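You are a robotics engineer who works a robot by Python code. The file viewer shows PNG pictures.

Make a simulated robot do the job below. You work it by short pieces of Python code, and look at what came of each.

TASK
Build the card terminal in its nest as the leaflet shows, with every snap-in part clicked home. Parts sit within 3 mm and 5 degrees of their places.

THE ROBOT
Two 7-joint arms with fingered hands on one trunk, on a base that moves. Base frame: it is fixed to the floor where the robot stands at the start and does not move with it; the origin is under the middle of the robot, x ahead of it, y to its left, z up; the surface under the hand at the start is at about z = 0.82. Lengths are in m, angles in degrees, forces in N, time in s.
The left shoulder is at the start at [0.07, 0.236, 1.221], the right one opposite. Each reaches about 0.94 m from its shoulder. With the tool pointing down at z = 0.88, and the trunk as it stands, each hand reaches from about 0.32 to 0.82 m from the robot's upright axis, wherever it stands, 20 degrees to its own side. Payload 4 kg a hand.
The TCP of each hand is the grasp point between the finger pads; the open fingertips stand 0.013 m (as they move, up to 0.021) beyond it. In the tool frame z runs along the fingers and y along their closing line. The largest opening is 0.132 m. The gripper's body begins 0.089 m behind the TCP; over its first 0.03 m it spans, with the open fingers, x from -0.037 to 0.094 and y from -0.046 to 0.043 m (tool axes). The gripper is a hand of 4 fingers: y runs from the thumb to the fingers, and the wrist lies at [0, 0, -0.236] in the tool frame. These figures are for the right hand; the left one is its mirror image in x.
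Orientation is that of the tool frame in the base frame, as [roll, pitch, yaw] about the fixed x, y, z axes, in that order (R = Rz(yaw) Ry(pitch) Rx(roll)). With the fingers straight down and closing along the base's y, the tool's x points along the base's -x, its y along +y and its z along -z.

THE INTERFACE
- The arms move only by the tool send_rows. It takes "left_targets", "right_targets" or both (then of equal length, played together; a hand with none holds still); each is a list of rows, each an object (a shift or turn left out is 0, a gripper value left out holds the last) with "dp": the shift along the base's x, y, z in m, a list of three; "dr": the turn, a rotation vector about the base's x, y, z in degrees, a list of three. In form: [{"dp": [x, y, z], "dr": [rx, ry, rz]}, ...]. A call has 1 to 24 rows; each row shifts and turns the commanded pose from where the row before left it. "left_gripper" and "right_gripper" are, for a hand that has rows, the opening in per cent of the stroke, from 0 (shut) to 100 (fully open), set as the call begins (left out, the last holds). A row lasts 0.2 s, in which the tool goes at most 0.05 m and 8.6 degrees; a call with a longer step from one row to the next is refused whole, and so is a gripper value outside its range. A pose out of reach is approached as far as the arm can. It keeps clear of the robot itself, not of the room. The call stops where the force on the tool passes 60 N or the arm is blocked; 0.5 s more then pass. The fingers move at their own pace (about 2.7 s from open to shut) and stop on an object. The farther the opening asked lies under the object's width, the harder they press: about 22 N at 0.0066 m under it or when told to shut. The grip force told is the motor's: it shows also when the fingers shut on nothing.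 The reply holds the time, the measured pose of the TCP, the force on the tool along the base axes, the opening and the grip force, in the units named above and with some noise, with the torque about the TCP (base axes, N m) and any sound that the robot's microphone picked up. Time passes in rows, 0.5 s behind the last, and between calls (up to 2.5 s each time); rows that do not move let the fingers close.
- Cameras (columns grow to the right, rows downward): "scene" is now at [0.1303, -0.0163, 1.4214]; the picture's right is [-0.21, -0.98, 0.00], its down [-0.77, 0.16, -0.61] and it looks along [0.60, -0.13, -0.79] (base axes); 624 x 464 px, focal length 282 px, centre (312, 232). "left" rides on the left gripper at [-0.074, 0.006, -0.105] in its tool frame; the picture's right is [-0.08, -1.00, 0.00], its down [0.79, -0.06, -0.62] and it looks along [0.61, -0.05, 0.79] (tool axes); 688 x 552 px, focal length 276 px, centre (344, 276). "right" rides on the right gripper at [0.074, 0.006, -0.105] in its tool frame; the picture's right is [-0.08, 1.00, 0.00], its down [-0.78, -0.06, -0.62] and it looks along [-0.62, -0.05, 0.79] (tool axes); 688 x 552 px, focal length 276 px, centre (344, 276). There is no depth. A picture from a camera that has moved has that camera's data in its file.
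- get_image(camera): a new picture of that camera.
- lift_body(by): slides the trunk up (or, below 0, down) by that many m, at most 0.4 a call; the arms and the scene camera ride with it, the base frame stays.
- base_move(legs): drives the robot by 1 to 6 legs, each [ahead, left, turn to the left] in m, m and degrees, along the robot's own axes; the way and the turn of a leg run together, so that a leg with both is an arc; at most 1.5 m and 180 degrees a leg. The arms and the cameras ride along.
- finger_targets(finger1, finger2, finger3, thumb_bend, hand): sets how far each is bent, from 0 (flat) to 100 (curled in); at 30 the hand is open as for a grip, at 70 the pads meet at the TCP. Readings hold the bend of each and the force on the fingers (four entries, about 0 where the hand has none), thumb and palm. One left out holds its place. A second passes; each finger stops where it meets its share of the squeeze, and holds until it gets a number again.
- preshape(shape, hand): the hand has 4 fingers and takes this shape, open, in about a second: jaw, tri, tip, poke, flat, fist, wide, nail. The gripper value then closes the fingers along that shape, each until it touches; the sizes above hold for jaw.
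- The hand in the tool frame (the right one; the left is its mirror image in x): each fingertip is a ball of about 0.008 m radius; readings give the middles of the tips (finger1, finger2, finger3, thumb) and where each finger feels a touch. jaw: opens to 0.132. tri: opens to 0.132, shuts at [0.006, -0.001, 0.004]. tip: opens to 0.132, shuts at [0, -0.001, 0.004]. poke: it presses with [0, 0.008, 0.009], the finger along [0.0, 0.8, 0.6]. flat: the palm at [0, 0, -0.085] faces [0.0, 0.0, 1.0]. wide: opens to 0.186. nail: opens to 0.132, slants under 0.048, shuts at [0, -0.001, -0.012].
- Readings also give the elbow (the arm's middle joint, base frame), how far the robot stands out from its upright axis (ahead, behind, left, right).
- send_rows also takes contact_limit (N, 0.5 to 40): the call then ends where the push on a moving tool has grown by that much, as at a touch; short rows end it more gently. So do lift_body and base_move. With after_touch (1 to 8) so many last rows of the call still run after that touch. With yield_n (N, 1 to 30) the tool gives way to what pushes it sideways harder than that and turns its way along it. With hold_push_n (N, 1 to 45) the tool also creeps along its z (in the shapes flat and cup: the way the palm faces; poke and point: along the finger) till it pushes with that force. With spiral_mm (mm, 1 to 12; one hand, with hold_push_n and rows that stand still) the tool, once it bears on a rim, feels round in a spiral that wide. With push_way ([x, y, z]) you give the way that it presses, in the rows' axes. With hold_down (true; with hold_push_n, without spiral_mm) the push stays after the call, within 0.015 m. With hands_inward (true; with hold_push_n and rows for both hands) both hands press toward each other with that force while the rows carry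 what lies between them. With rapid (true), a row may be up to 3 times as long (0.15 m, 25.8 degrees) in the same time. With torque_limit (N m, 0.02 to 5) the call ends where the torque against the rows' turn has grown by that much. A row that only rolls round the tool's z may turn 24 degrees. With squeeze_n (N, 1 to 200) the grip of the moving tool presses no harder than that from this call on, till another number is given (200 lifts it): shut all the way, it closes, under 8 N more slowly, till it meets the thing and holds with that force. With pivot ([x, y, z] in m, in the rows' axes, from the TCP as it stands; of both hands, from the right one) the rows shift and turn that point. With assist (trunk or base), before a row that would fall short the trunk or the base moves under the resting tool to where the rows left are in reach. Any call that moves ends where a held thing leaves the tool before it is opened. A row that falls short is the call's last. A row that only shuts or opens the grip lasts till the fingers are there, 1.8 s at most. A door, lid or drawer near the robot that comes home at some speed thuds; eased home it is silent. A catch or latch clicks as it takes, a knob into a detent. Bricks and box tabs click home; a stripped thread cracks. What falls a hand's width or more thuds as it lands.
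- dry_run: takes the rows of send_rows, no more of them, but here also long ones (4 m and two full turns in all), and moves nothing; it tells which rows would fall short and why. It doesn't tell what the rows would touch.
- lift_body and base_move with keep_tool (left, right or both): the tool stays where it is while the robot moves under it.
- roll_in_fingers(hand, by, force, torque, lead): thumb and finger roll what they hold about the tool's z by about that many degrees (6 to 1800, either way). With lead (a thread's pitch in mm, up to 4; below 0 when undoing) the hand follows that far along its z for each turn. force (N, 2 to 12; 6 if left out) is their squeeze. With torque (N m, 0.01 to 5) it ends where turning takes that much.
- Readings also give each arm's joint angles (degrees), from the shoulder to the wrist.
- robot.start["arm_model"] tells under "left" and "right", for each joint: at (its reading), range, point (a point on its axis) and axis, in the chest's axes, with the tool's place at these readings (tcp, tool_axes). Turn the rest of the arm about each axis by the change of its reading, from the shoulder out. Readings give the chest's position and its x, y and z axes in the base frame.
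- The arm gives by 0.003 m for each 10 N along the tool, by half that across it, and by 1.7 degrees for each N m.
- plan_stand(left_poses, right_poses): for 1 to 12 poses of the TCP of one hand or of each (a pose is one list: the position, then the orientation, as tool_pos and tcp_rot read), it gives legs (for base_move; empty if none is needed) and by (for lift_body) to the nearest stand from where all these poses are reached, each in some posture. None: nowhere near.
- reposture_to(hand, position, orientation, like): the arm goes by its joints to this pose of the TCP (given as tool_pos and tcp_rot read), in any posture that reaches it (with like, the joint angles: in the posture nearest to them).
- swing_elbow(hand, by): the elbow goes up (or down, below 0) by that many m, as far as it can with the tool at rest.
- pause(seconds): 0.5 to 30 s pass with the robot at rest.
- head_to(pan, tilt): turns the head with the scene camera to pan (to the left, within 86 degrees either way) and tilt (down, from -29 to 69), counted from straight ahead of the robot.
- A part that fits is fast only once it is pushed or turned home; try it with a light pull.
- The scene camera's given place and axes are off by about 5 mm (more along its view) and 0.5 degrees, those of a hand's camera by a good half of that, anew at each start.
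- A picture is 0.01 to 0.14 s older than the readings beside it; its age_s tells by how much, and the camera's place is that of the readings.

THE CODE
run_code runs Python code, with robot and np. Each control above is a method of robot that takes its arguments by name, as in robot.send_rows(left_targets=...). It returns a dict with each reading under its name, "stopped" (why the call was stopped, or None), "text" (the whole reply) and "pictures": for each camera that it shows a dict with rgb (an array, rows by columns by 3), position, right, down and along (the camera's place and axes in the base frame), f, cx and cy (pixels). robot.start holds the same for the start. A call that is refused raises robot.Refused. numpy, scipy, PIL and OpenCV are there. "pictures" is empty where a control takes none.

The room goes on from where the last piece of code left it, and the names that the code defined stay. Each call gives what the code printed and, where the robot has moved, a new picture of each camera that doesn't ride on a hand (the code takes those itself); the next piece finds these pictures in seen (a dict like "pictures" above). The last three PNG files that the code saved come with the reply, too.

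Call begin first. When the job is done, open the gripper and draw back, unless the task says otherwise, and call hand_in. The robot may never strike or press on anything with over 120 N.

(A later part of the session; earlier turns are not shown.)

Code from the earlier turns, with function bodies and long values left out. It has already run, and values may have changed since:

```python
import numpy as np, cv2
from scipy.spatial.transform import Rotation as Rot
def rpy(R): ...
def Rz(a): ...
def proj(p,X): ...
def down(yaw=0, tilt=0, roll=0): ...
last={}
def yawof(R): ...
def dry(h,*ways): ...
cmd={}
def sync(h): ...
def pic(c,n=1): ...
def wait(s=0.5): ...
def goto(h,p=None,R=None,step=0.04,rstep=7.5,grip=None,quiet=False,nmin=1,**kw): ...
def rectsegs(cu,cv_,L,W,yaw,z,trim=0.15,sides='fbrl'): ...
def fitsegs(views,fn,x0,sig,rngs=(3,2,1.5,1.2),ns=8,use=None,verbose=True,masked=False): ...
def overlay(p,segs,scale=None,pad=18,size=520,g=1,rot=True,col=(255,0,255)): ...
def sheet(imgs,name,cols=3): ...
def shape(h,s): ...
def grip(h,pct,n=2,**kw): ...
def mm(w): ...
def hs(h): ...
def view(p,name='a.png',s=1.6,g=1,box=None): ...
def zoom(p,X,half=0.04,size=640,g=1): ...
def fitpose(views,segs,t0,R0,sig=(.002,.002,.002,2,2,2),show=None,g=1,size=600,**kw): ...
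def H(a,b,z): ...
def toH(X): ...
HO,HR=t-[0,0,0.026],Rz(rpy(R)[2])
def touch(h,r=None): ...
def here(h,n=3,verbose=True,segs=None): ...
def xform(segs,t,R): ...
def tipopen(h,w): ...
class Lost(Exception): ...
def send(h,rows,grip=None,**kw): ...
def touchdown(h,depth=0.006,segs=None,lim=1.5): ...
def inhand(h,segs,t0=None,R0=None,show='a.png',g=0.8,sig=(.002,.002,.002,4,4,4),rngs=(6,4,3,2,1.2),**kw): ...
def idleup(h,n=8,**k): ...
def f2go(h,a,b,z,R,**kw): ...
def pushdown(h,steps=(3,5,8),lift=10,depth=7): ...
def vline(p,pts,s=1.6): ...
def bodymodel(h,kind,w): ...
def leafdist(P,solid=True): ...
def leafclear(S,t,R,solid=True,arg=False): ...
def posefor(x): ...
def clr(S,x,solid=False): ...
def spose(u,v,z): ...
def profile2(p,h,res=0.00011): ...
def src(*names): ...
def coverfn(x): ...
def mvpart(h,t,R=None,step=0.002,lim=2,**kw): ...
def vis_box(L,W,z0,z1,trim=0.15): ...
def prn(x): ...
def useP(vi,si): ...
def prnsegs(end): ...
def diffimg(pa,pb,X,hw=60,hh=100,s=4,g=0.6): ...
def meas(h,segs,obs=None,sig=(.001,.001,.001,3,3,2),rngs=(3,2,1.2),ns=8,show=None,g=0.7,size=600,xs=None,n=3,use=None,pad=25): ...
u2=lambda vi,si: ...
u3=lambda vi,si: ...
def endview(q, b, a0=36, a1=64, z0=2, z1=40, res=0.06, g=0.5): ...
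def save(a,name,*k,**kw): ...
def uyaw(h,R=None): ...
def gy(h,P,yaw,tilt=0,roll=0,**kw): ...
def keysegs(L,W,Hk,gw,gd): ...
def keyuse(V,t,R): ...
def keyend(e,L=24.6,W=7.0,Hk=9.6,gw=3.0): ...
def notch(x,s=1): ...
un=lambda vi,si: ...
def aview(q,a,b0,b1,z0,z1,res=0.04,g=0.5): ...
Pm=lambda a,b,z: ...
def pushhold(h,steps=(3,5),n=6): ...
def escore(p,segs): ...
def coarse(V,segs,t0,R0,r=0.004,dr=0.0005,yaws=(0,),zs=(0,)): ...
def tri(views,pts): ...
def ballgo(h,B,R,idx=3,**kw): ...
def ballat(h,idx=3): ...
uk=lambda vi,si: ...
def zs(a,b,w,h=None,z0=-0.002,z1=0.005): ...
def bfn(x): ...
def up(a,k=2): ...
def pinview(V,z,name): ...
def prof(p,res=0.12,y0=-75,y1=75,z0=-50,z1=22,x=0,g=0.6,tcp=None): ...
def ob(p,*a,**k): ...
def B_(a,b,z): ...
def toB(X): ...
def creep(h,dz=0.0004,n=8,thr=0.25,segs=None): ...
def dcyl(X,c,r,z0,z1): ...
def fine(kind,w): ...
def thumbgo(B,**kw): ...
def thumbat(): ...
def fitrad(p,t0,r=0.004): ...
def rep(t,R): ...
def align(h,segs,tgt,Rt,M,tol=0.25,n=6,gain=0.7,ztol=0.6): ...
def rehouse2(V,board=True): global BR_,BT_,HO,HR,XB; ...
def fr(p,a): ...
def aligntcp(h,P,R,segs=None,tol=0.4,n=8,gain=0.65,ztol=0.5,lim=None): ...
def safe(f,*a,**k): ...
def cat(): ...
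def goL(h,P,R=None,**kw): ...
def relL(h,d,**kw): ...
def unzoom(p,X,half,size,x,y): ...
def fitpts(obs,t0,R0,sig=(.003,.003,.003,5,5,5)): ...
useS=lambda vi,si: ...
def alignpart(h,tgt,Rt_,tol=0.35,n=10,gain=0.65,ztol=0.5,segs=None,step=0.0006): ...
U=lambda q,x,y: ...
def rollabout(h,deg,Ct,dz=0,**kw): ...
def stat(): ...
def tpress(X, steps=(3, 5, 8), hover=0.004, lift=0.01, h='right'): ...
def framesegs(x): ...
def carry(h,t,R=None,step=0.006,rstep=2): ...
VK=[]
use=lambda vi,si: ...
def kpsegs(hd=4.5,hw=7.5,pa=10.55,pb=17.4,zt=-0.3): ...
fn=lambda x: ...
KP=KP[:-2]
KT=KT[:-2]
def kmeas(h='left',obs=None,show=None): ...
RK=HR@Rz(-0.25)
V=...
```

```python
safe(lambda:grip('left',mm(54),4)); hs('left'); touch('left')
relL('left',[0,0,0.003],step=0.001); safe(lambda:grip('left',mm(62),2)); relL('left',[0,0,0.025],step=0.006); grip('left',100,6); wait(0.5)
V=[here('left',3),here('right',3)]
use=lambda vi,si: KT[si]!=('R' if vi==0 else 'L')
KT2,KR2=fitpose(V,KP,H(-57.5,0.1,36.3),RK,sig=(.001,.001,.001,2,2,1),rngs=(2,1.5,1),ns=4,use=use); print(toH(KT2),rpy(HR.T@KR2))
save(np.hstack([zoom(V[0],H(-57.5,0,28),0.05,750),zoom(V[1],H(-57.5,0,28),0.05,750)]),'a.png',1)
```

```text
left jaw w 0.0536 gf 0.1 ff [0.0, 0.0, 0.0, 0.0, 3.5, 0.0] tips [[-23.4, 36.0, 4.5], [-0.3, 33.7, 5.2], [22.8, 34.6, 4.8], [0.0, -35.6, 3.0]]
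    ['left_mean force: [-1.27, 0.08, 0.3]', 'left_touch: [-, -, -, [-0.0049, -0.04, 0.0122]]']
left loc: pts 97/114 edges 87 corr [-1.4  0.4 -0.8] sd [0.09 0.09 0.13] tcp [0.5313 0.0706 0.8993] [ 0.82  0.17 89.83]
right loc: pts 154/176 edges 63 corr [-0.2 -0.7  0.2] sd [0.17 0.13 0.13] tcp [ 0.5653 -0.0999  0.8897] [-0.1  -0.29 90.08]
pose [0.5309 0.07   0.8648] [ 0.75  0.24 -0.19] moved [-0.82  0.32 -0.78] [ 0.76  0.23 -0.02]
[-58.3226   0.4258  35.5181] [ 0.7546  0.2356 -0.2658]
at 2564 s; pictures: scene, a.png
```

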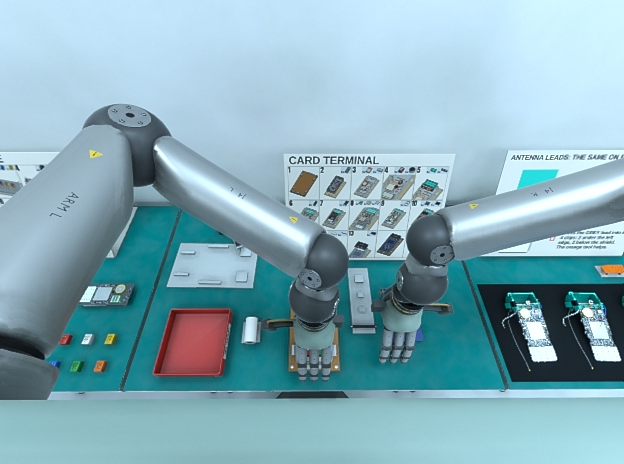

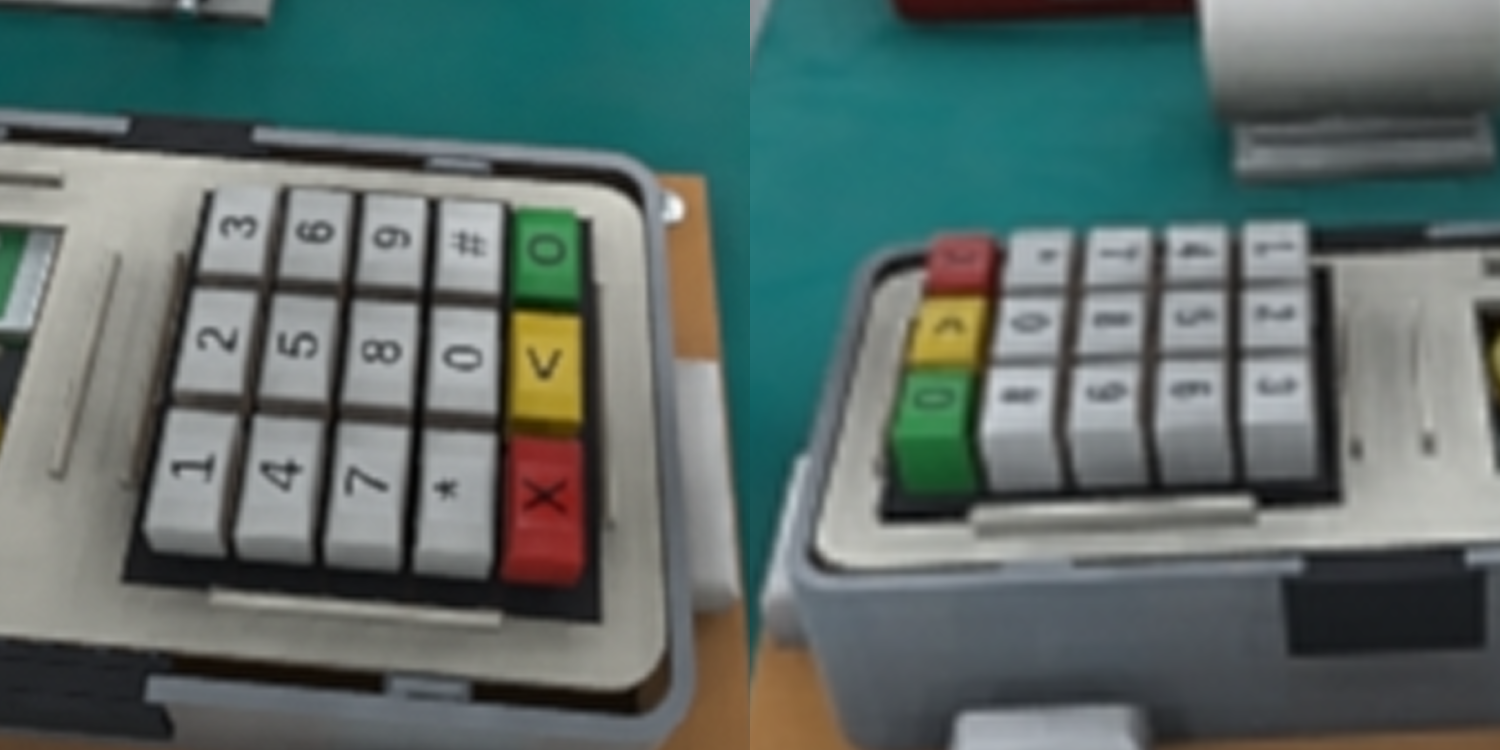

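```python
def tgo(h,X,Rn,**kw):
    return goto(h,np.array(X)-Rn@np.array([0,-0.0435,0.0145]),Rn,quiet=True,**kw)
def tat(h): return cmd[h][0]+cmd[h][1]@np.array([0,-0.0435,0.0145])
def tpress(h,X,steps=(3,5,8),hover=0.004,lift=0.010,Rn=None,over=0.003,setup=True):
    Rn=down(90,0,8) if Rn is None else Rn
    X=np.array(X,float)
    if setup:
        if last[h+'_shape']!='jaw': shape(h,'jaw')
        if abs(last[h+'_grip_width']-0.060)>0.003: grip(h,mm(60),8)
    tgo(h,X+[0,0,hover+0.006],Rn,step=0.015); wait(0.5); here(h,2,False)
    tgo(h,X+[0,0,hover],Rn,step=0.003,contact_limit=1.5); wait(0.5); here(h,2,False)
    print('hover at',toH(tat(h)).round(1),'want',toH(X).round(1))
    r=tgo(h,X-[0,0,over],Rn,step=0.0007,contact_limit=1.0)
    sync(h); print('touch: nail',toH(tat(h)).round(1),last[h+'_finger forces']); touch(h,r)
    ok='snap' in r['text']
    if not ok: ok=pushhold(h,steps)
    print('end: nail',toH(tat(h)).round(1),last[h+'_finger forces'],'clicked',ok)
    if lift: relL(h,[0,0,lift],step=0.003)
    return ok
tpress('left',H(-58,0,35.6),steps=(3,6,10))
```

```text
hover at [-58.    0.7  39.4] want [-58.    0.   35.6]
   >> stopped in row 7 (left hand): the force on the tool changed by as much as was asked; the commanded pose now lies on the row's line, as far along as the tool got
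touch: nail [-58.6  -0.4  35.4] [0.0, 0.1, 0.0, 0.1, 0.8, 0.1]
    ['left_touch: [-, -, -, [0.0002, -0.0451, 0.0142]]']
F 3 tcp [-100.1   -0.6   55.6]
    ['left_mean force: [0.45, 0.19, 2.51]', 'left_touch: [-, -, -, [0.0004, -0.0437, 0.0144]]']
F 6 tcp [-99.9  -0.7  55.2]
    ['left_mean force: [0.27, -0.24, 5.17]', 'left_touch: [-, -, -, [0.0004, -0.0434, 0.0144]]']
F 10 tcp [-99.4  -0.7  54.8]
    ['left_mean force: [-0.23, 0.76, 9.3]', 'left_touch: [-, -, -, [0.0021, -0.0446, 0.0132]]']
end: nail [-58.2  -0.7  34.6] [0.0, 0.1, 0.0, 0.0, 10.2, 0.0] clicked False
at 2579 s; pictures: scene
```

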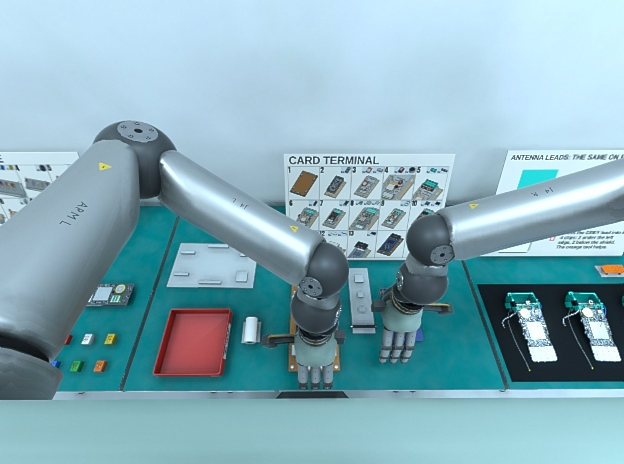

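```python
relL('left',[0,0,0.02]); grip('left',100,6)
Xz=[0.825,0.277,0.828]
c2=[(395,140),(428,497),(152,630),(176,246),(365,166),(389,495),(165,603),(186,255)]
c3=[(367,167),(468,418),(204,548),(145,275),(340,193),(427,424),(214,527),(160,283)]
Q=[]
for a,b in zip(c2,c3):
    ua=unzoom(VK[2],Xz,0.06,700,*a); ub=unzoom(VK[3],Xz,0.06,700,*b)
    X,e=tri([(VK[2],*ua),(VK[3],*ub)]); Q.append(X); print(X.round(4),np.round(e,1).ravel())
Q=np.array(Q)
for i in (0,4): print([round(np.linalg.norm(Q[i+k]-Q[i+(k+1)%4])*1e3,1) for k in range(4)])
```

```text
Traceback (most recent call last):
  File "code350", line 8, in <module>
    X,e=tri([(VK[2],*ua),(VK[3],*ub)]); Q.append(X); print(X.round(4),np.round(e,1).ravel())
        ~~~^^^^^^^^^^^^^^^^^^^^^^^^^^^
TypeError: tri() missing 1 required positional argument: 'pts'
at 2582 s; pictures: scene
```

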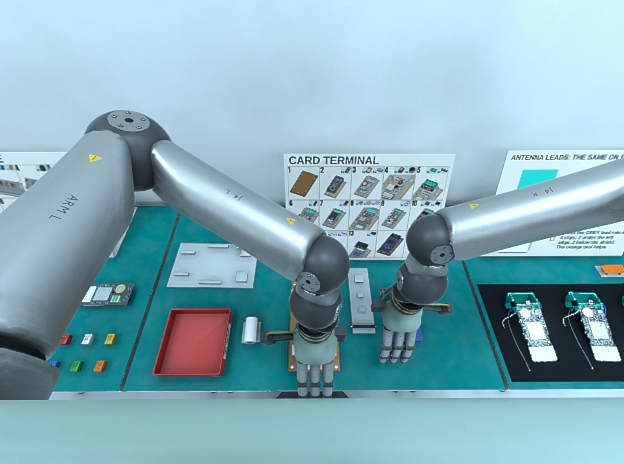

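```python
def tri2(obs):
    A=np.zeros((3,3));b=np.zeros(3)
    for p,u,v in obs:
        d=p['along']+p['right']*(u-p['cx'])/p['f']+p['down']*(v-p['cy'])/p['f']; d=d/np.linalg.norm(d)
        M=np.eye(3)-np.outer(d,d);A+=M;b+=M@np.array(p['position'])
    X=np.linalg.solve(A,b)
    return X,[proj(p,X)-[u,v] for p,u,v in obs]
Q=[]
for a,b in zip(c2,c3):
    ua=unzoom(VK[2],Xz,0.06,700,*a); ub=unzoom(VK[3],Xz,0.06,700,*b)
    X,e=tri2([(VK[2],*ua),(VK[3],*ub)]); Q.append(X); print(X.round(4),np.round(e,1).ravel())
Q=np.array(Q)
for i in (0,4): print([round(np.linalg.norm(Q[i+k]-Q[i+(k+1)%4])*1e3,1) for k in range(4)])
ea=(Q[2]+Q[3]-Q[0]-Q[1]); ea/=np.linalg.norm(ea); eb=(Q[1]+Q[2]-Q[0]-Q[3]); eb-=ea*(ea@eb); eb/=np.linalg.norm(eb)
DR0=np.c_[ea,eb,np.cross(ea,eb)]; DT0=Q[:4].mean(0); print(DT0,rpy(DR0)); print(((Q-DT0)@DR0*1e3).round(1))
```

```text
[0.8253 0.2447 0.8379] [ 0.5  0.3 -0.3 -0.3]
[0.8019 0.2948 0.8387] [ 1.2  0.9 -0.9 -0.6]
[0.8411 0.3133 0.8259] [ 1.   0.7 -0.7 -0.5]
[0.8645 0.2634 0.8259] [ 0.5  0.3 -0.3 -0.3]
[0.8299 0.2493 0.8357] [ 0.1  0.1 -0.1 -0.1]
[0.8084 0.2952 0.8365] [ 1.   0.7 -0.8 -0.5]
[0.8402 0.3102 0.827 ] [ 0.9  0.6 -0.6 -0.4]
[0.8615 0.2649 0.826 ] [ 0.1  0.  -0.  -0. ]
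[np.float64(55.3), np.float64(45.2), np.float64(55.1), np.float64(45.1)]
[np.float64(50.7), np.float64(36.5), np.float64(50.2), np.float64(36.5)]
[0.8332 0.2791 0.8321] [ 0.5154 15.8962 25.357 ]
[[-22.6 -27.6  -0.2]
 [-22.5  27.6   0.2]
 [ 22.7  27.5  -0.2]
 [ 22.4 -27.5   0.2]
 [-16.1 -25.5  -0.6]
 [-16.2  25.2  -0.2]
 [ 20.3  25.2   0.3]
 [ 20.4 -25.   -0.3]]
at 2582 s; pictures: none, as the robot has not moved
```

```python
def dsegs(L=45.2,W=55.2,s0=-16.2,s1=20.35,sw=25.2):
    return rectsegs(0,0,L/1e3,W/1e3,0,0,0.1)+rectsegs((s0+s1)/2e3,0,(s1-s0)/1e3,2*sw/1e3,0,0,0.1)
DS=dsegs()
goL('left',[0.66,0.22,0.92],down(90)); goL('left',[0.80,0.28,0.90],down(105))
Rg=DR0@down(90); print(yawof(Rg))
VD=[]
for d in ([0,0,0.055],[0,0.03,0.05],[-0.0,-0.035,0.05]):
    goL('left',DT0+DR0@np.array(d),Rg); wait(0.5); VD.append(here('left',4))
fn=lambda x:xform(dsegs(*x[6:]),x[:3],Rot.from_rotvec(x[3:6],degrees=True).as_matrix()@DR0)
x=fitsegs(VD,fn,np.r_[DT0,0,0,0,45.2,55.2,-16.2,20.35,25.2],[.002,.002,.002,2,2,2,.5,.5,.5,.5,.5],use=lambda vi,si:si!=3)
DT1=x[:3].copy(); DR1=Rot.from_rotvec(x[3:6],degrees=True).as_matrix()@DR0; print(DT1,rpy(DR1))
sheet([overlay(p,fn(x),size=520,pad=25) for p in VD],'a.png'); view(VD[0],'b.png',1.5)
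```

```text
[ 15.8968  -0.4957 115.2158]
left loc: pts 0/1 edges 0 corr [-0. -0.  0.] sd [0.8 0.8 0.8] tcp [0.847  0.2868 0.8833] [ 16.4  -0.7 115.2]
left loc: pts 0/0 edges 0 corr [0. 0. 0.] sd [0.8 0.8 0.8] tcp [0.8334 0.3097 0.8791] [ 16.   -0.6 115.2]
left loc: pts 1/1 edges 0 corr [0.3 0.3 0.2] sd [0.38 0.2  0.74] tcp [0.8617 0.2526 0.8799] [ 15.7  -0.3 115.2]
fit [  0.83381   0.28132   0.83575  -1.10097   0.2217   -0.26893  44.96137  54.42565 -16.17782  20.27532  24.83201] sd [0.00005 0.00011 0.00017 0.38995 0.37934 0.1349  0.09807 0.17207 0.0871  0.06638 0.0936 ] med|r| 0.17 n=161
[0.8338 0.2813 0.8358] [-0.4251 16.5638 24.8252]
at 2593 s; pictures: scene, a.png, b.png
```

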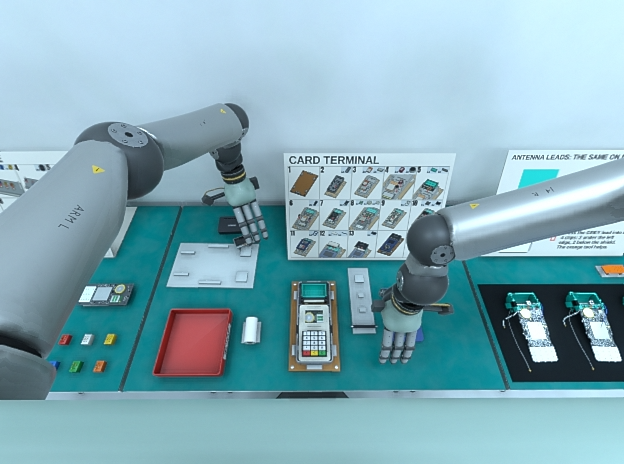

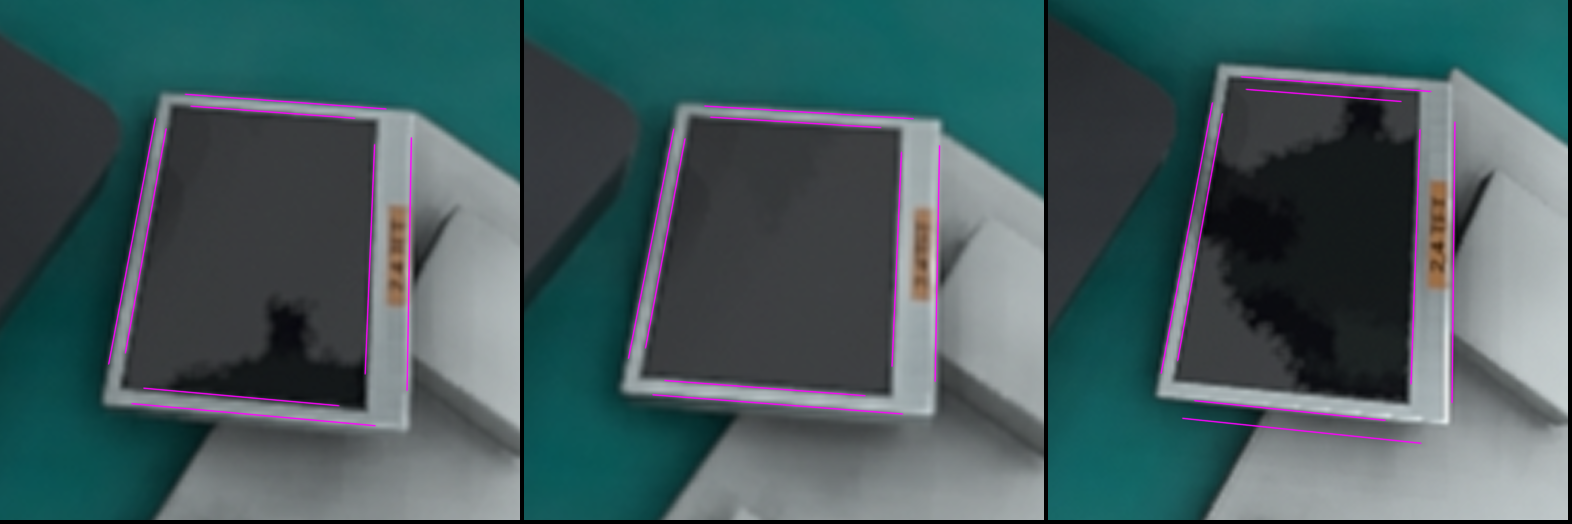

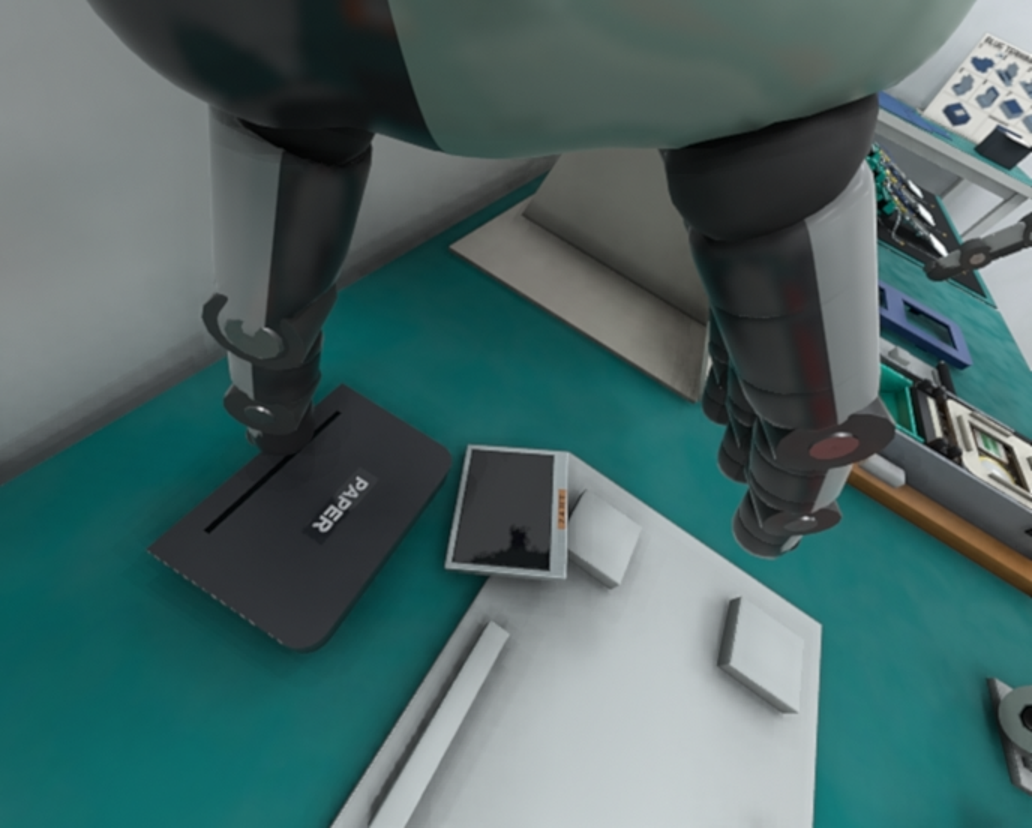

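```python
DS=dsegs(45.6,55.4,-16.35,20.5,25.3); DSu=[s for i,s in enumerate(DS) if i!=3]
def relfit(h,segs,t0,R0,sig=(.003,.003,.003,3,3,2),show=None,rngs=(4,3,2,1.2),n=3,ns=8,g=1):
    p=pic(h,n); cmd[h]=(p['tcp'][0].copy(),p['tcp'][1].copy()) if False else cmd[h]
    p=here(h,n,False)
    fn=lambda x:xform(segs,x[:3],Rot.from_rotvec(x[3:],degrees=True).as_matrix()@R0)
    x=fitsegs([p],fn,np.r_[t0,0,0,0],sig,verbose=False,rngs=rngs,ns=ns)
    t=x[:3];R=Rot.from_rotvec(x[3:],degrees=True).as_matrix()@R0
    P,Rt=cmd[h]
    print('   part',t.round(4),rpy(R).round(1),'| tcp in part',(R.T@(P-t)*1e3).round(2),'hand',np.round(yawof(R.T@Rt),1))
    if show: sheet([overlay(p,fn(x),size=750,pad=40,g=g)],show)
    return p,t,R
def relfit(h,segs,t0,R0,sig=(.003,.003,.003,3,3,2),show=None,rngs=(4,3,2,1.2),n=3,ns=8,g=1):
    p=here(h,n,False)
    fn=lambda x:xform(segs,x[:3],Rot.from_rotvec(x[3:],degrees=True).as_matrix()@R0)
    x=fitsegs([p],fn,np.r_[t0,0,0,0],sig,verbose=False,rngs=rngs,ns=ns)
    t=x[:3];R=Rot.from_rotvec(x[3:],degrees=True).as_matrix()@R0
    P,Rt=cmd[h]
    print('   part',t.round(4),rpy(R).round(1),'| tcp in part',(R.T@(P-t)*1e3).round(2),'hand',np.round(yawof(R.T@Rt),1))
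    if show: sheet([overlay(p,fn(x),size=750,pad=40,g=g)],show)
    return p,t,R
goL('left',DT0+DR0@np.array([0,0,0.05]),Rg); grip('left',mm(60),6,squeeze_n=5); tipopen('left',27); hs('left')
goL('left',DT0+DR0@np.array([0,0,0.035]),Rg,step=0.005,contact_limit=1); wait(0.5)
p,t,R=relfit('left',DSu,DT0,DR0,show='a.png')
```

```text
left tip w 0.0271 gf 0.1 ff [0.0, 0.0, 0.0, 0.0, 0.1, 0.0] tips [[-23.5, 98.7, -8.6], [0.0, 22.0, 4.4], [23.7, 99.6, -8.2], [-0.1, -23.6, 4.0]]
   part [0.8332 0.2797 0.8336] [ 0.2 16.  24.9] | tcp in part [-1.79  1.33 33.94] hand [-0.1 -0.4 90.3]
at 2605 s; pictures: scene, a.png
```

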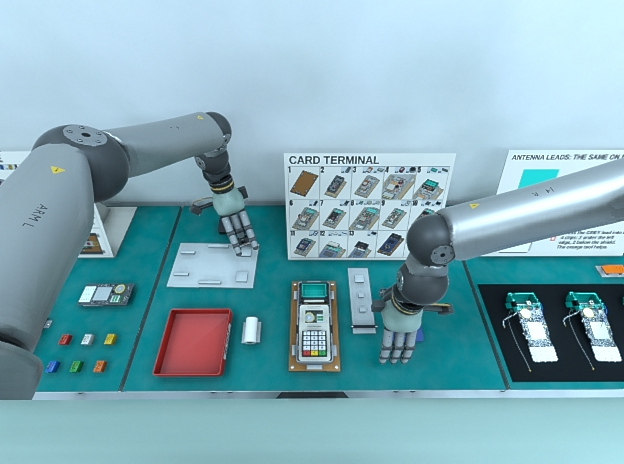

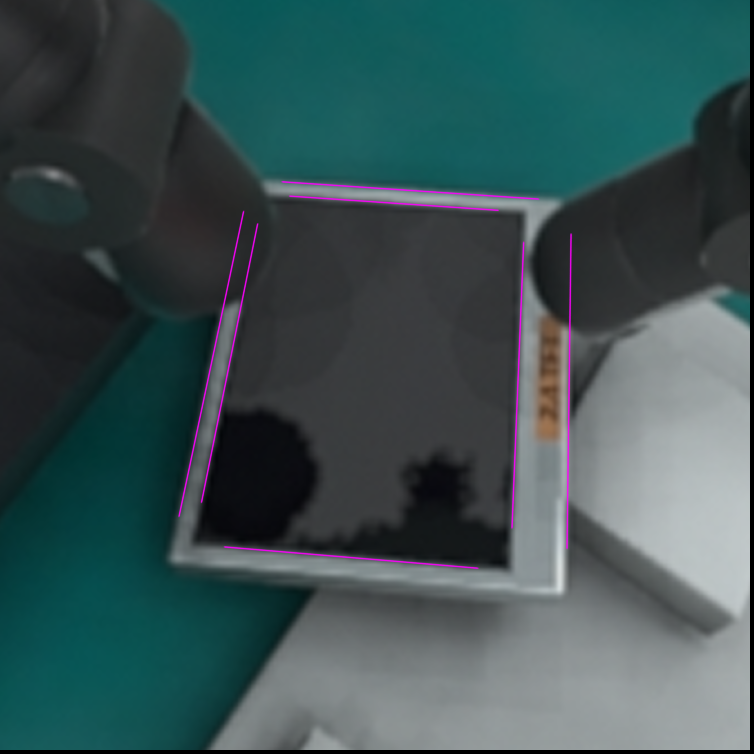

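```python
def relgo(h,t,R,d,Rrel,step=0.002,lim=0.8):
    r=goto(h,t+R@np.array(d)/1000,R@Rrel,step=step,rstep=2,quiet=True,**(dict(contact_limit=lim) if lim else {})); 
    if not r['ok']: touch(h,r)
    wait(0.5); return r
# segments kept clear of the fingertips
def dsegs2(L=45.6,W=55.4,s0=-16.35,s1=20.5,sw=25.3):
    m=lambda *v:np.array(v)/1000; S=[]
    for a in (L/2,-L/2,s0,s1):
        S.append((m(a,5,0),m(a,23,0)))
    for a in (s0,s1): S.append((m(a,-24,0),m(a,-19,0)))
    S.append((m(-15,-W/2,0),m(15,-W/2,0))); S.append((m(-13,-sw,0),m(15,-sw,0))); S.append((m(-13,sw,0),m(17,sw,0)))
    return S
D2=dsegs2(); D2=[s for i,s in enumerate(D2) if i!=1]
Rrel=down(90,0,1.5)
relgo('left',t,R,[-1.2,1.5,22],Rrel); p,t,R=relfit('left',D2,t,R,sig=(.002,.002,.002,1,1,1),rngs=(3,2,1.2))
relgo('left',t,R,[-1.2,1.5,17],Rrel,step=0.001); p,t,R=relfit('left',D2,t,R,sig=(.002,.002,.002,1,1,1),rngs=(3,2,1.2),show='a.png'); hs('left')
```

```text
>> stopped in row 6 (left hand): the force on the tool changed by as much as was asked; the commanded pose now lies on the row's line, as far along as the tool got
    []
   part [0.8334 0.2791 0.8337] [ 0.  16.4 24.7] | tcp in part [-0.78  0.62 23.45] hand [ 0.9 -0.2 90.2]
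   >> stopped in row 3 (left hand): the force on the tool changed by as much as was asked; the commanded pose now lies on the row's line, as far along as the tool got
    ['left_touch: [-, -, -, [0.0065, -0.0302, 0.01]]']
   part [0.8344 0.279  0.8327] [ 0.1 16.2 24.9] | tcp in part [-1.01  1.08 22.68] hand [ 1.1 -0.2 90. ]
    left tip w 0.0277 gf 0.0 ff [0.1, 0.1, 0.0, 0.0, 0.4, 0.0] tips [[-22.7, 103.2, -11.9], [0.0, 22.0, 4.4], [23.7, 99.6, -8.2], [0.2, -23.1, 3.1]]
at 2610 s; pictures: scene, a.png
```

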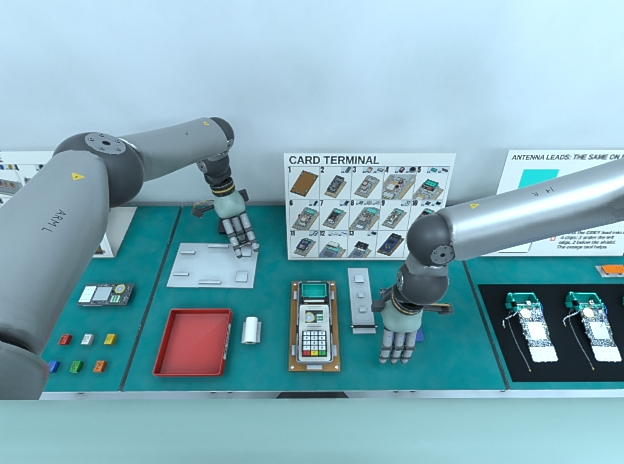

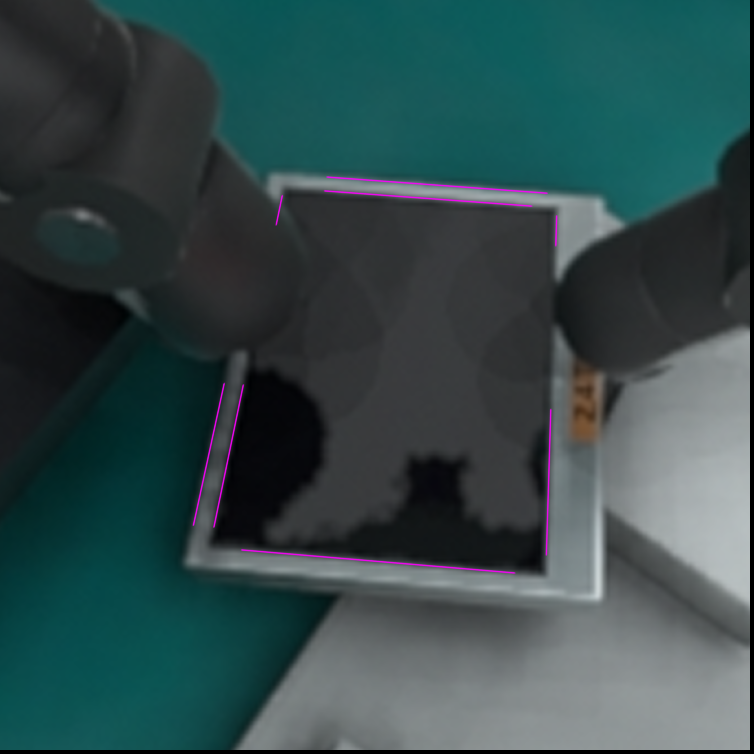

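```python
DT1,DR1=t.copy(),R.copy()
goL('left',DT1+DR1@np.array([-0.003,0,0.030]),None,step=0.003)
goL('left',DT1+DR1@np.array([-0.02,0,0.060]),None,step=0.01)
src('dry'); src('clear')
Rg=DR1@down(0)
print(yawof(Rg))
try: print(dry('left',DT1+DR1@np.array([0,0,0.05]),Rg))
except Exception as e: print(e)
print(last['left_joint angles'],last['left_elbow'])
```

```text
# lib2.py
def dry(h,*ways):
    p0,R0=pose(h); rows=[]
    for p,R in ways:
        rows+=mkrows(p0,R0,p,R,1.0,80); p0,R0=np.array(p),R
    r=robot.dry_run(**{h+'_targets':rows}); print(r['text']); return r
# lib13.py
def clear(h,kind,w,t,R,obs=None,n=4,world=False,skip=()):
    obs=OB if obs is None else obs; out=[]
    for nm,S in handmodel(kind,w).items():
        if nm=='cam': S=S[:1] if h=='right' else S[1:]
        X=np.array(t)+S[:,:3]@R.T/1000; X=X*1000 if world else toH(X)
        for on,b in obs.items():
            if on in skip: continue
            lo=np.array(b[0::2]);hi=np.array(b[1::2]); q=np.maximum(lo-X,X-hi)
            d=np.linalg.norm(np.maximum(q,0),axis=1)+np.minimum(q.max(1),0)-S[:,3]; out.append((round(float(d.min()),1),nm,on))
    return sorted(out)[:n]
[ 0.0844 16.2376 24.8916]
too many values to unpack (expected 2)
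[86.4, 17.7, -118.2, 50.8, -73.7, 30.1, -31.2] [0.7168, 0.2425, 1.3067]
at 2612 s; pictures: scene
```

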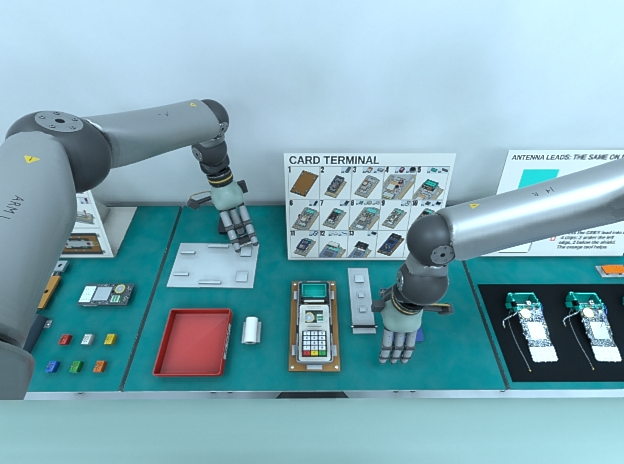

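```python
for y in (0,180):
    Rg=DR1@down(y); print('---',y)
    dry('left',(DT1+DR1@np.array([-0.02,0,0.05]),Rg),(DT1+DR1@np.array([0,0,0.012]),Rg),(np.array([0.75,0.22,0.89]),down(y)),(H(6,0,44),down(y)))
print([ (j['range']) for j in robot.start['arm_model']['left']['joints']] if 'joints' in robot.start['arm_model']['left'] else robot.start['arm_model']['left'])
```

```text
--- 0
every row is in reach
left fingertips at the last pose, as now bent (base frame): [[0.643, 0.041, 0.885], [0.603, -0.034, 0.868], [0.597, 0.047, 0.882], [0.594, -0.077, 0.87]]
--- 180
every row is in reach
left fingertips at the last pose, as now bent (base frame): [[0.555, -0.151, 0.885], [0.594, -0.075, 0.868], [0.6, -0.156, 0.882], [0.603, -0.032, 0.87]]
{'at': [134.57, 33.71, -108.25, 112.51, -83.69, 36.41, -105.14], 'range': [[-66.0, 170.0], [-23.0, 147.0], [-147.0, 147.0], [2.0, 144.0], [-84.0, 84.0], [-115.0, 115.0], [-172.0, 172.0]], 'point': [[0.0659, 0.1625, 0.0005], [0.0659, 0.2358, 0.0005], [0.1274, 0.2936, 0.0615], [0.2897, 0.4038, 0.2086], [0.4046, 0.1464, 0.2031], [0.4499, 0.1586, 0.1402], [0.4502, 0.1585, 0.0852]], 'axis': [[0.0, -1.0, 0.0002], [-0.7041, 0.0002, 0.7101], [-0.5907, -0.5551, -0.5856], [0.5453, 0.2603, -0.7968], [-0.7733, -0.2104, -0.5981], [-0.2614, 0.9652, -0.0016], [-0.0057, 0.0001, 1.0]], 'slides': [False, False, False, False, False, False, False], 'tcp': [0.4513, 0.1585, -0.0962], 'tool_axes': [[-1.0, -0.0003, -0.0057], [-0.0003, 1.0, -0.0001], [0.0057, -0.0001, -1.0]]}
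at 2612 s; pictures: scene
```

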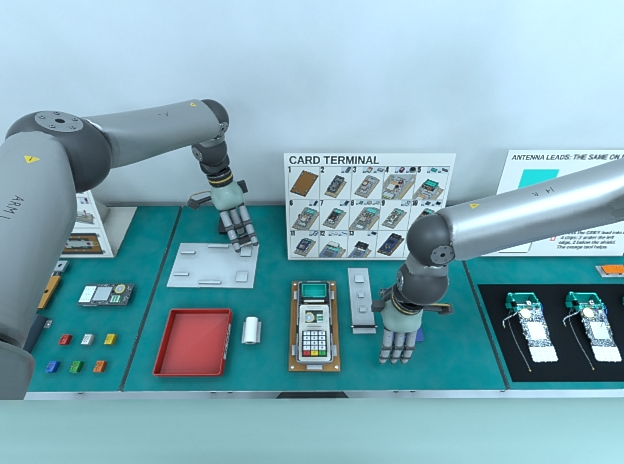

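```python
goL('right',[0.56,-0.21,0.92],down(90))
Rg=DR1@down(180)
goL('left',DT1+DR1@np.array([-0.02,0,0.055]),Rg,rstep=6); tipopen('left',36); hs('left')
goL('left',DT1+DR1@np.array([0,0,0.038]),Rg,step=0.005,contact_limit=1); wait(0.5)
DSv=[s for i,s in enumerate(DS) if i!=0]
p,t,R=relfit('left',DSv,DT1,DR1,show='a.png',rngs=(5,3,2,1.2)); view(p,'b.png',1.5)
```

```text
left tip w 0.0359 gf 0.1 ff [0.0, 0.0, 0.0, 0.0, 0.0, 0.0] tips [[-22.7, 103.2, -11.9], [-0.1, 26.1, 4.7], [23.7, 99.6, -8.2], [0.3, -26.5, 4.3]]
   part [0.8342 0.2783 0.8326] [ 1.1 15.9 25.3] | tcp in part [ 1.04  2.05 38.14] hand [  0.7  -0.3 179.5]
at 2622 s; pictures: scene, a.png, b.png
```

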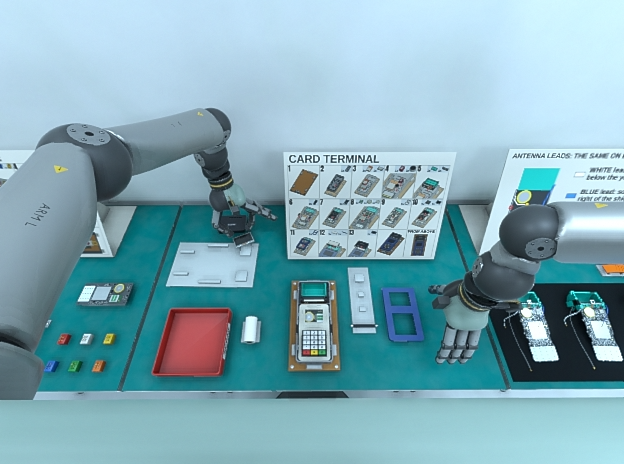

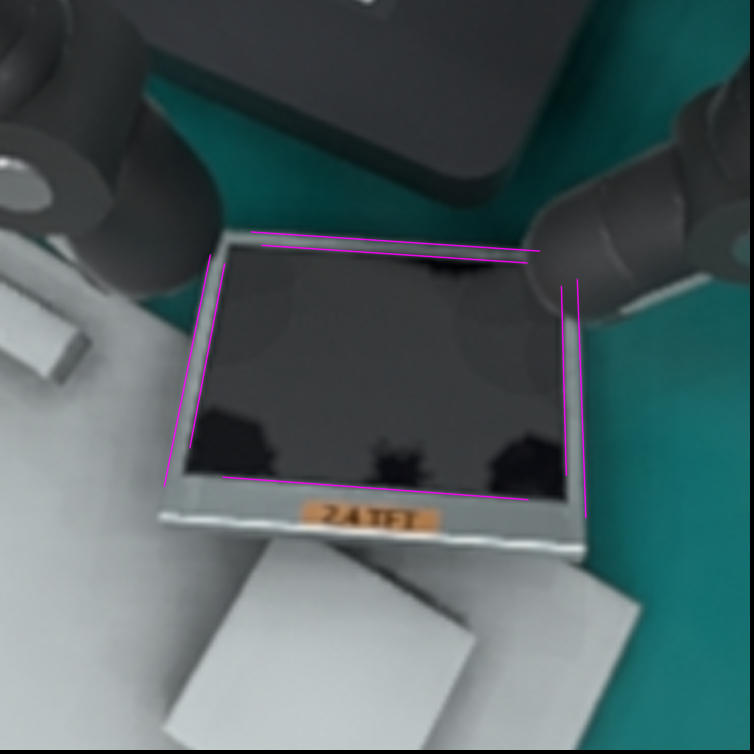

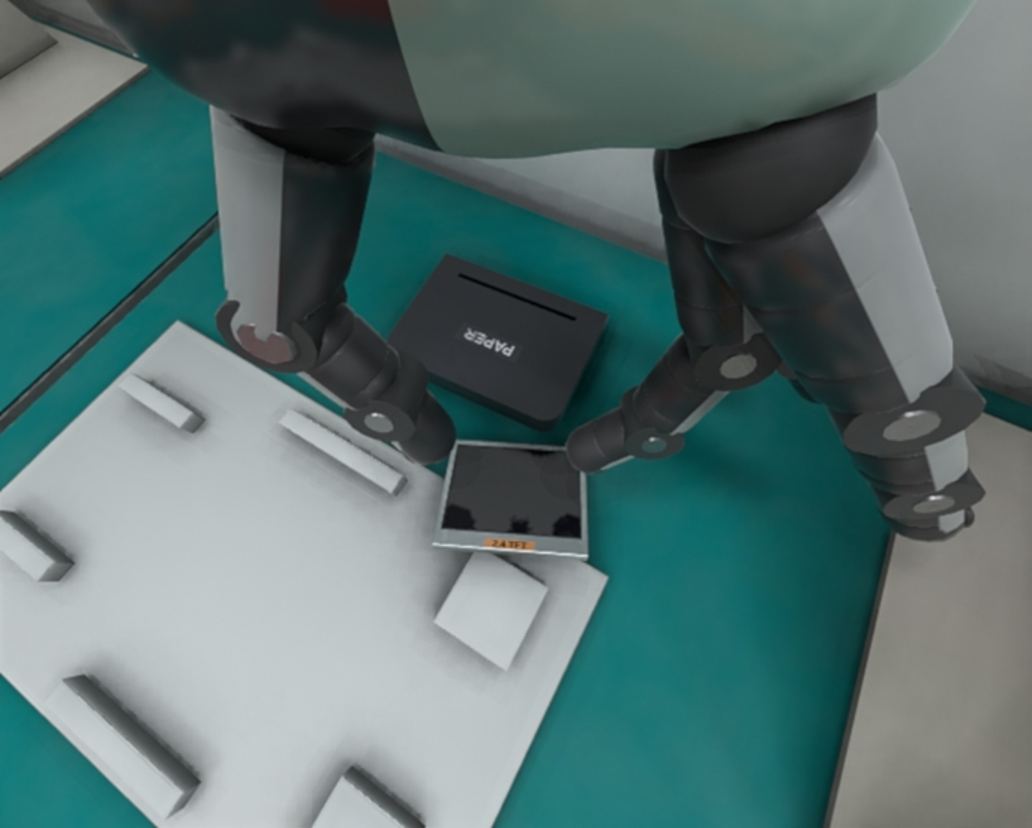

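```python
def dsegs3(L=45.6,W=55.4,s0=-16.35,s1=20.5,sw=25.3):
    m=lambda *v:np.array(v)/1000; S=[]
    S+=[(m(L/2,-12,0),m(L/2,12,0)),(m(s1,-12,0),m(s1,12,0)),(m(s0,-23,0),m(s0,23,0))]
    for sg in (1,-1): S+=[(m(-20,sg*W/2,0),m(-6,sg*W/2,0)),(m(-15,sg*sw,0),m(-5,sg*sw,0))]
    return S
D3=dsegs3(); Rrel=down(180,0,0.3)
relgo('left',t,R,[0,-0.5,24],Rrel); p,t,R=relfit('left',D3,t,R,sig=(.002,.002,.002,1,1,1),rngs=(3,2,1.2))
relgo('left',t,R,[0,-0.5,18],Rrel,step=0.001); p,t,R=relfit('left',D3,t,R,sig=(.002,.002,.002,1,1,1),rngs=(3,2,1.2),show='a.png'); hs('left')
```

```text
part [0.8353 0.2779 0.8333] [ 0.8 16.1 25. ] | tcp in part [ 0.62 -0.96 23.09] hand [   0.3    0.3 -179.8]
   part [0.8347 0.2767 0.8348] [ 0.7 16.2 24.9] | tcp in part [-0.06 -0.5  19.07] hand [   0.2    0.4 -179.7]
    left tip w 0.0359 gf 0.0 ff [0.1, 0.0, 0.0, 0.0, 0.0, 0.0] tips [[-22.7, 103.2, -11.9], [-0.1, 26.1, 4.7], [23.7, 99.6, -8.2], [0.3, -26.5, 4.3]]
at 2628 s; pictures: scene, a.png
```

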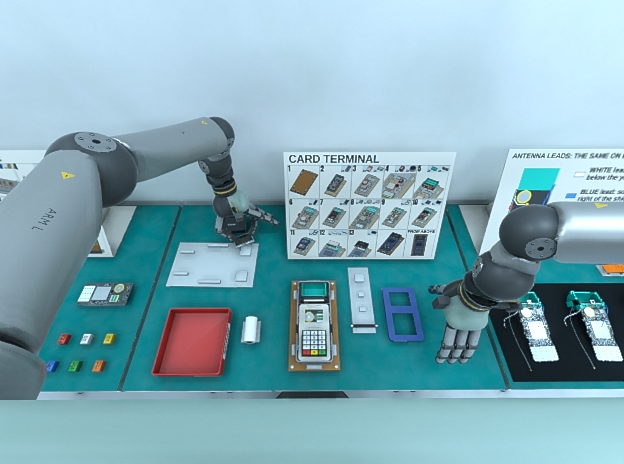

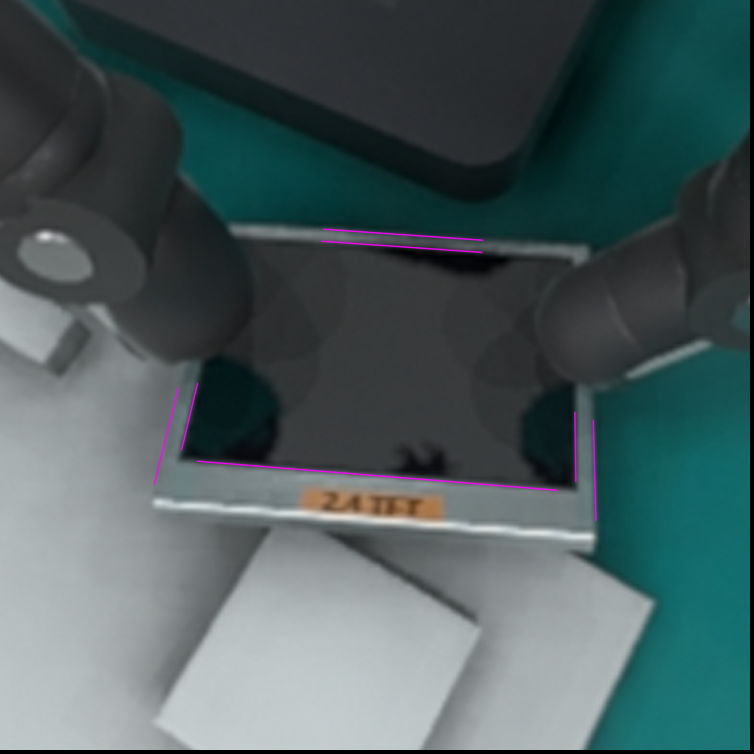

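```python
DT1,DR1=t.copy(),R.copy()
r=relgo('left',t,R,[0,-0.5,14],Rrel,step=0.0007,lim=0.6); p,t,R=relfit('left',D3,t,R,sig=(.002,.002,.002,2,2,1),rngs=(3,2,1.2)); touch('left')
if r['ok']:
    r=relgo('left',t,R,[0,-0.5,11.5],Rrel,step=0.0005,lim=0.6); p,t,R=relfit('left',D3,t,R,sig=(.002,.002,.002,2,2,1),rngs=(3,2,1.2)); touch('left')
hs('left'); save(zoom(p,t,0.05,800),'a.png',1)
```

```text
part [0.8336 0.2763 0.8372] [ 3.3 17.7 25.8] | tcp in part [2.43 2.33 8.19] hand [  2.6   1.5 179.1]
    ['left_mean force: [0.27, -0.02, 0.34]']
   part [0.8345 0.2777 0.8317] [ 1.9 15.8 25.5] | tcp in part [-3.85 -1.9  17.32] hand [  -1.    -2.  -179.7]
    ['left_mean force: [0.27, -0.02, -0.18]']
    left tip w 0.0359 gf 0.1 ff [0.0, 0.1, 0.1, 0.0, 0.1, 0.0] tips [[-22.7, 103.2, -11.9], [-0.1, 26.1, 4.7], [23.7, 99.6, -8.2], [0.3, -26.5, 4.3]]
at 2635 s; pictures: scene, a.png
```

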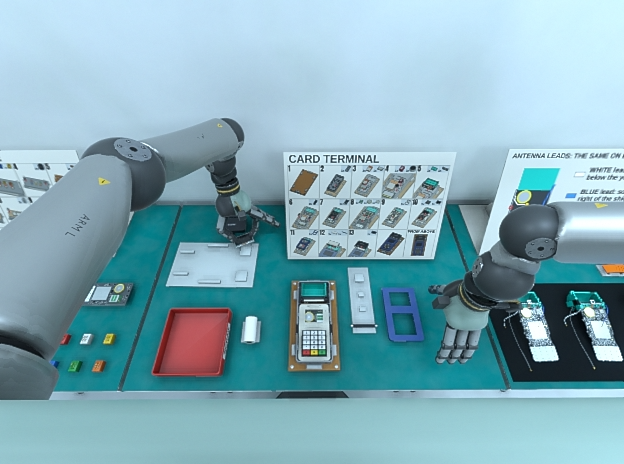

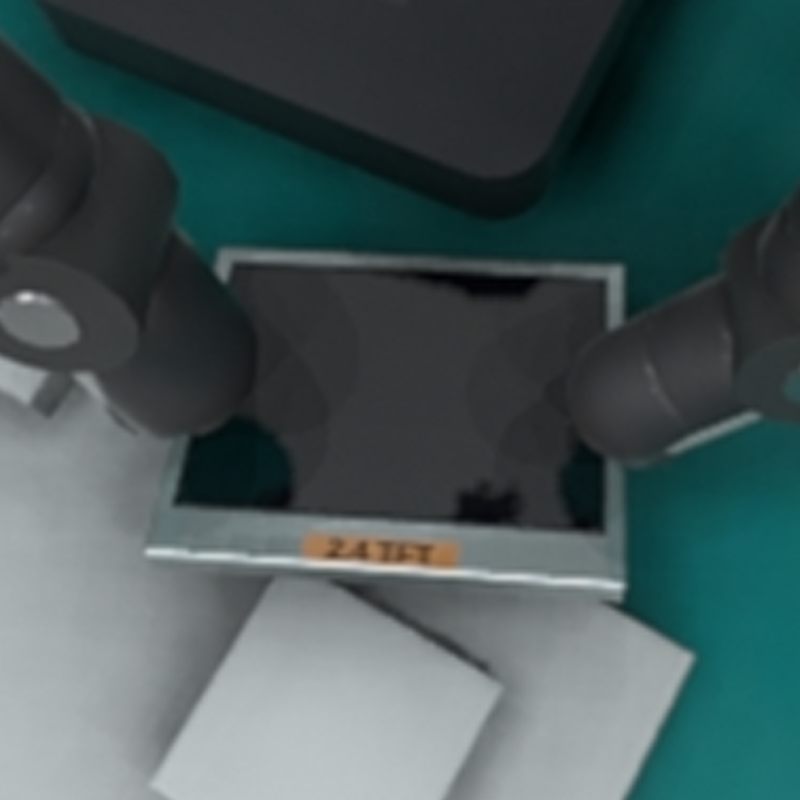

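```python
def dsegs4(L=45.6,W=55.4,s0=-16.35,s1=20.5,sw=25.3):
    m=lambda *v:np.array(v)/1000; S=[]
    S+=[(m(L/2,-22,0),m(L/2,16,0)),(m(s1,-22,0),m(s1,16,0)),(m(s0,-23,0),m(s0,23,0))]
    for sg in (1,-1): S+=[(m(-21,sg*W/2,0),m(-11,sg*W/2,0)),(m(-15.5,sg*sw,0),m(-10,sg*sw,0))]
    return S
D4=dsegs4()
p,t,R=relfit('left',D4,t,DR1,sig=(.002,.002,.002,.3,.3,1),rngs=(2,1.5,1.2),show='a.png')
relgo('left',t,DR1,[0,-0.5,16],Rrel,step=0.001); p,t,R=relfit('left',D4,t,DR1,sig=(.002,.002,.002,.3,.3,1),rngs=(2,1.5,1.2),show='b.png')
```

```text
part [0.8345 0.2776 0.832 ] [ 0.7 16.1 25. ] | tcp in part [-3.75 -2.19 16.99] hand [  -2.1   -1.7 -179.2]
   part [0.8338 0.2777 0.833 ] [ 0.7 16.2 25. ] | tcp in part [ 0.1  -0.82 15.53] hand [  0.3  -0.  179.8]
at 2638 s; pictures: scene, a.png, b.png
```

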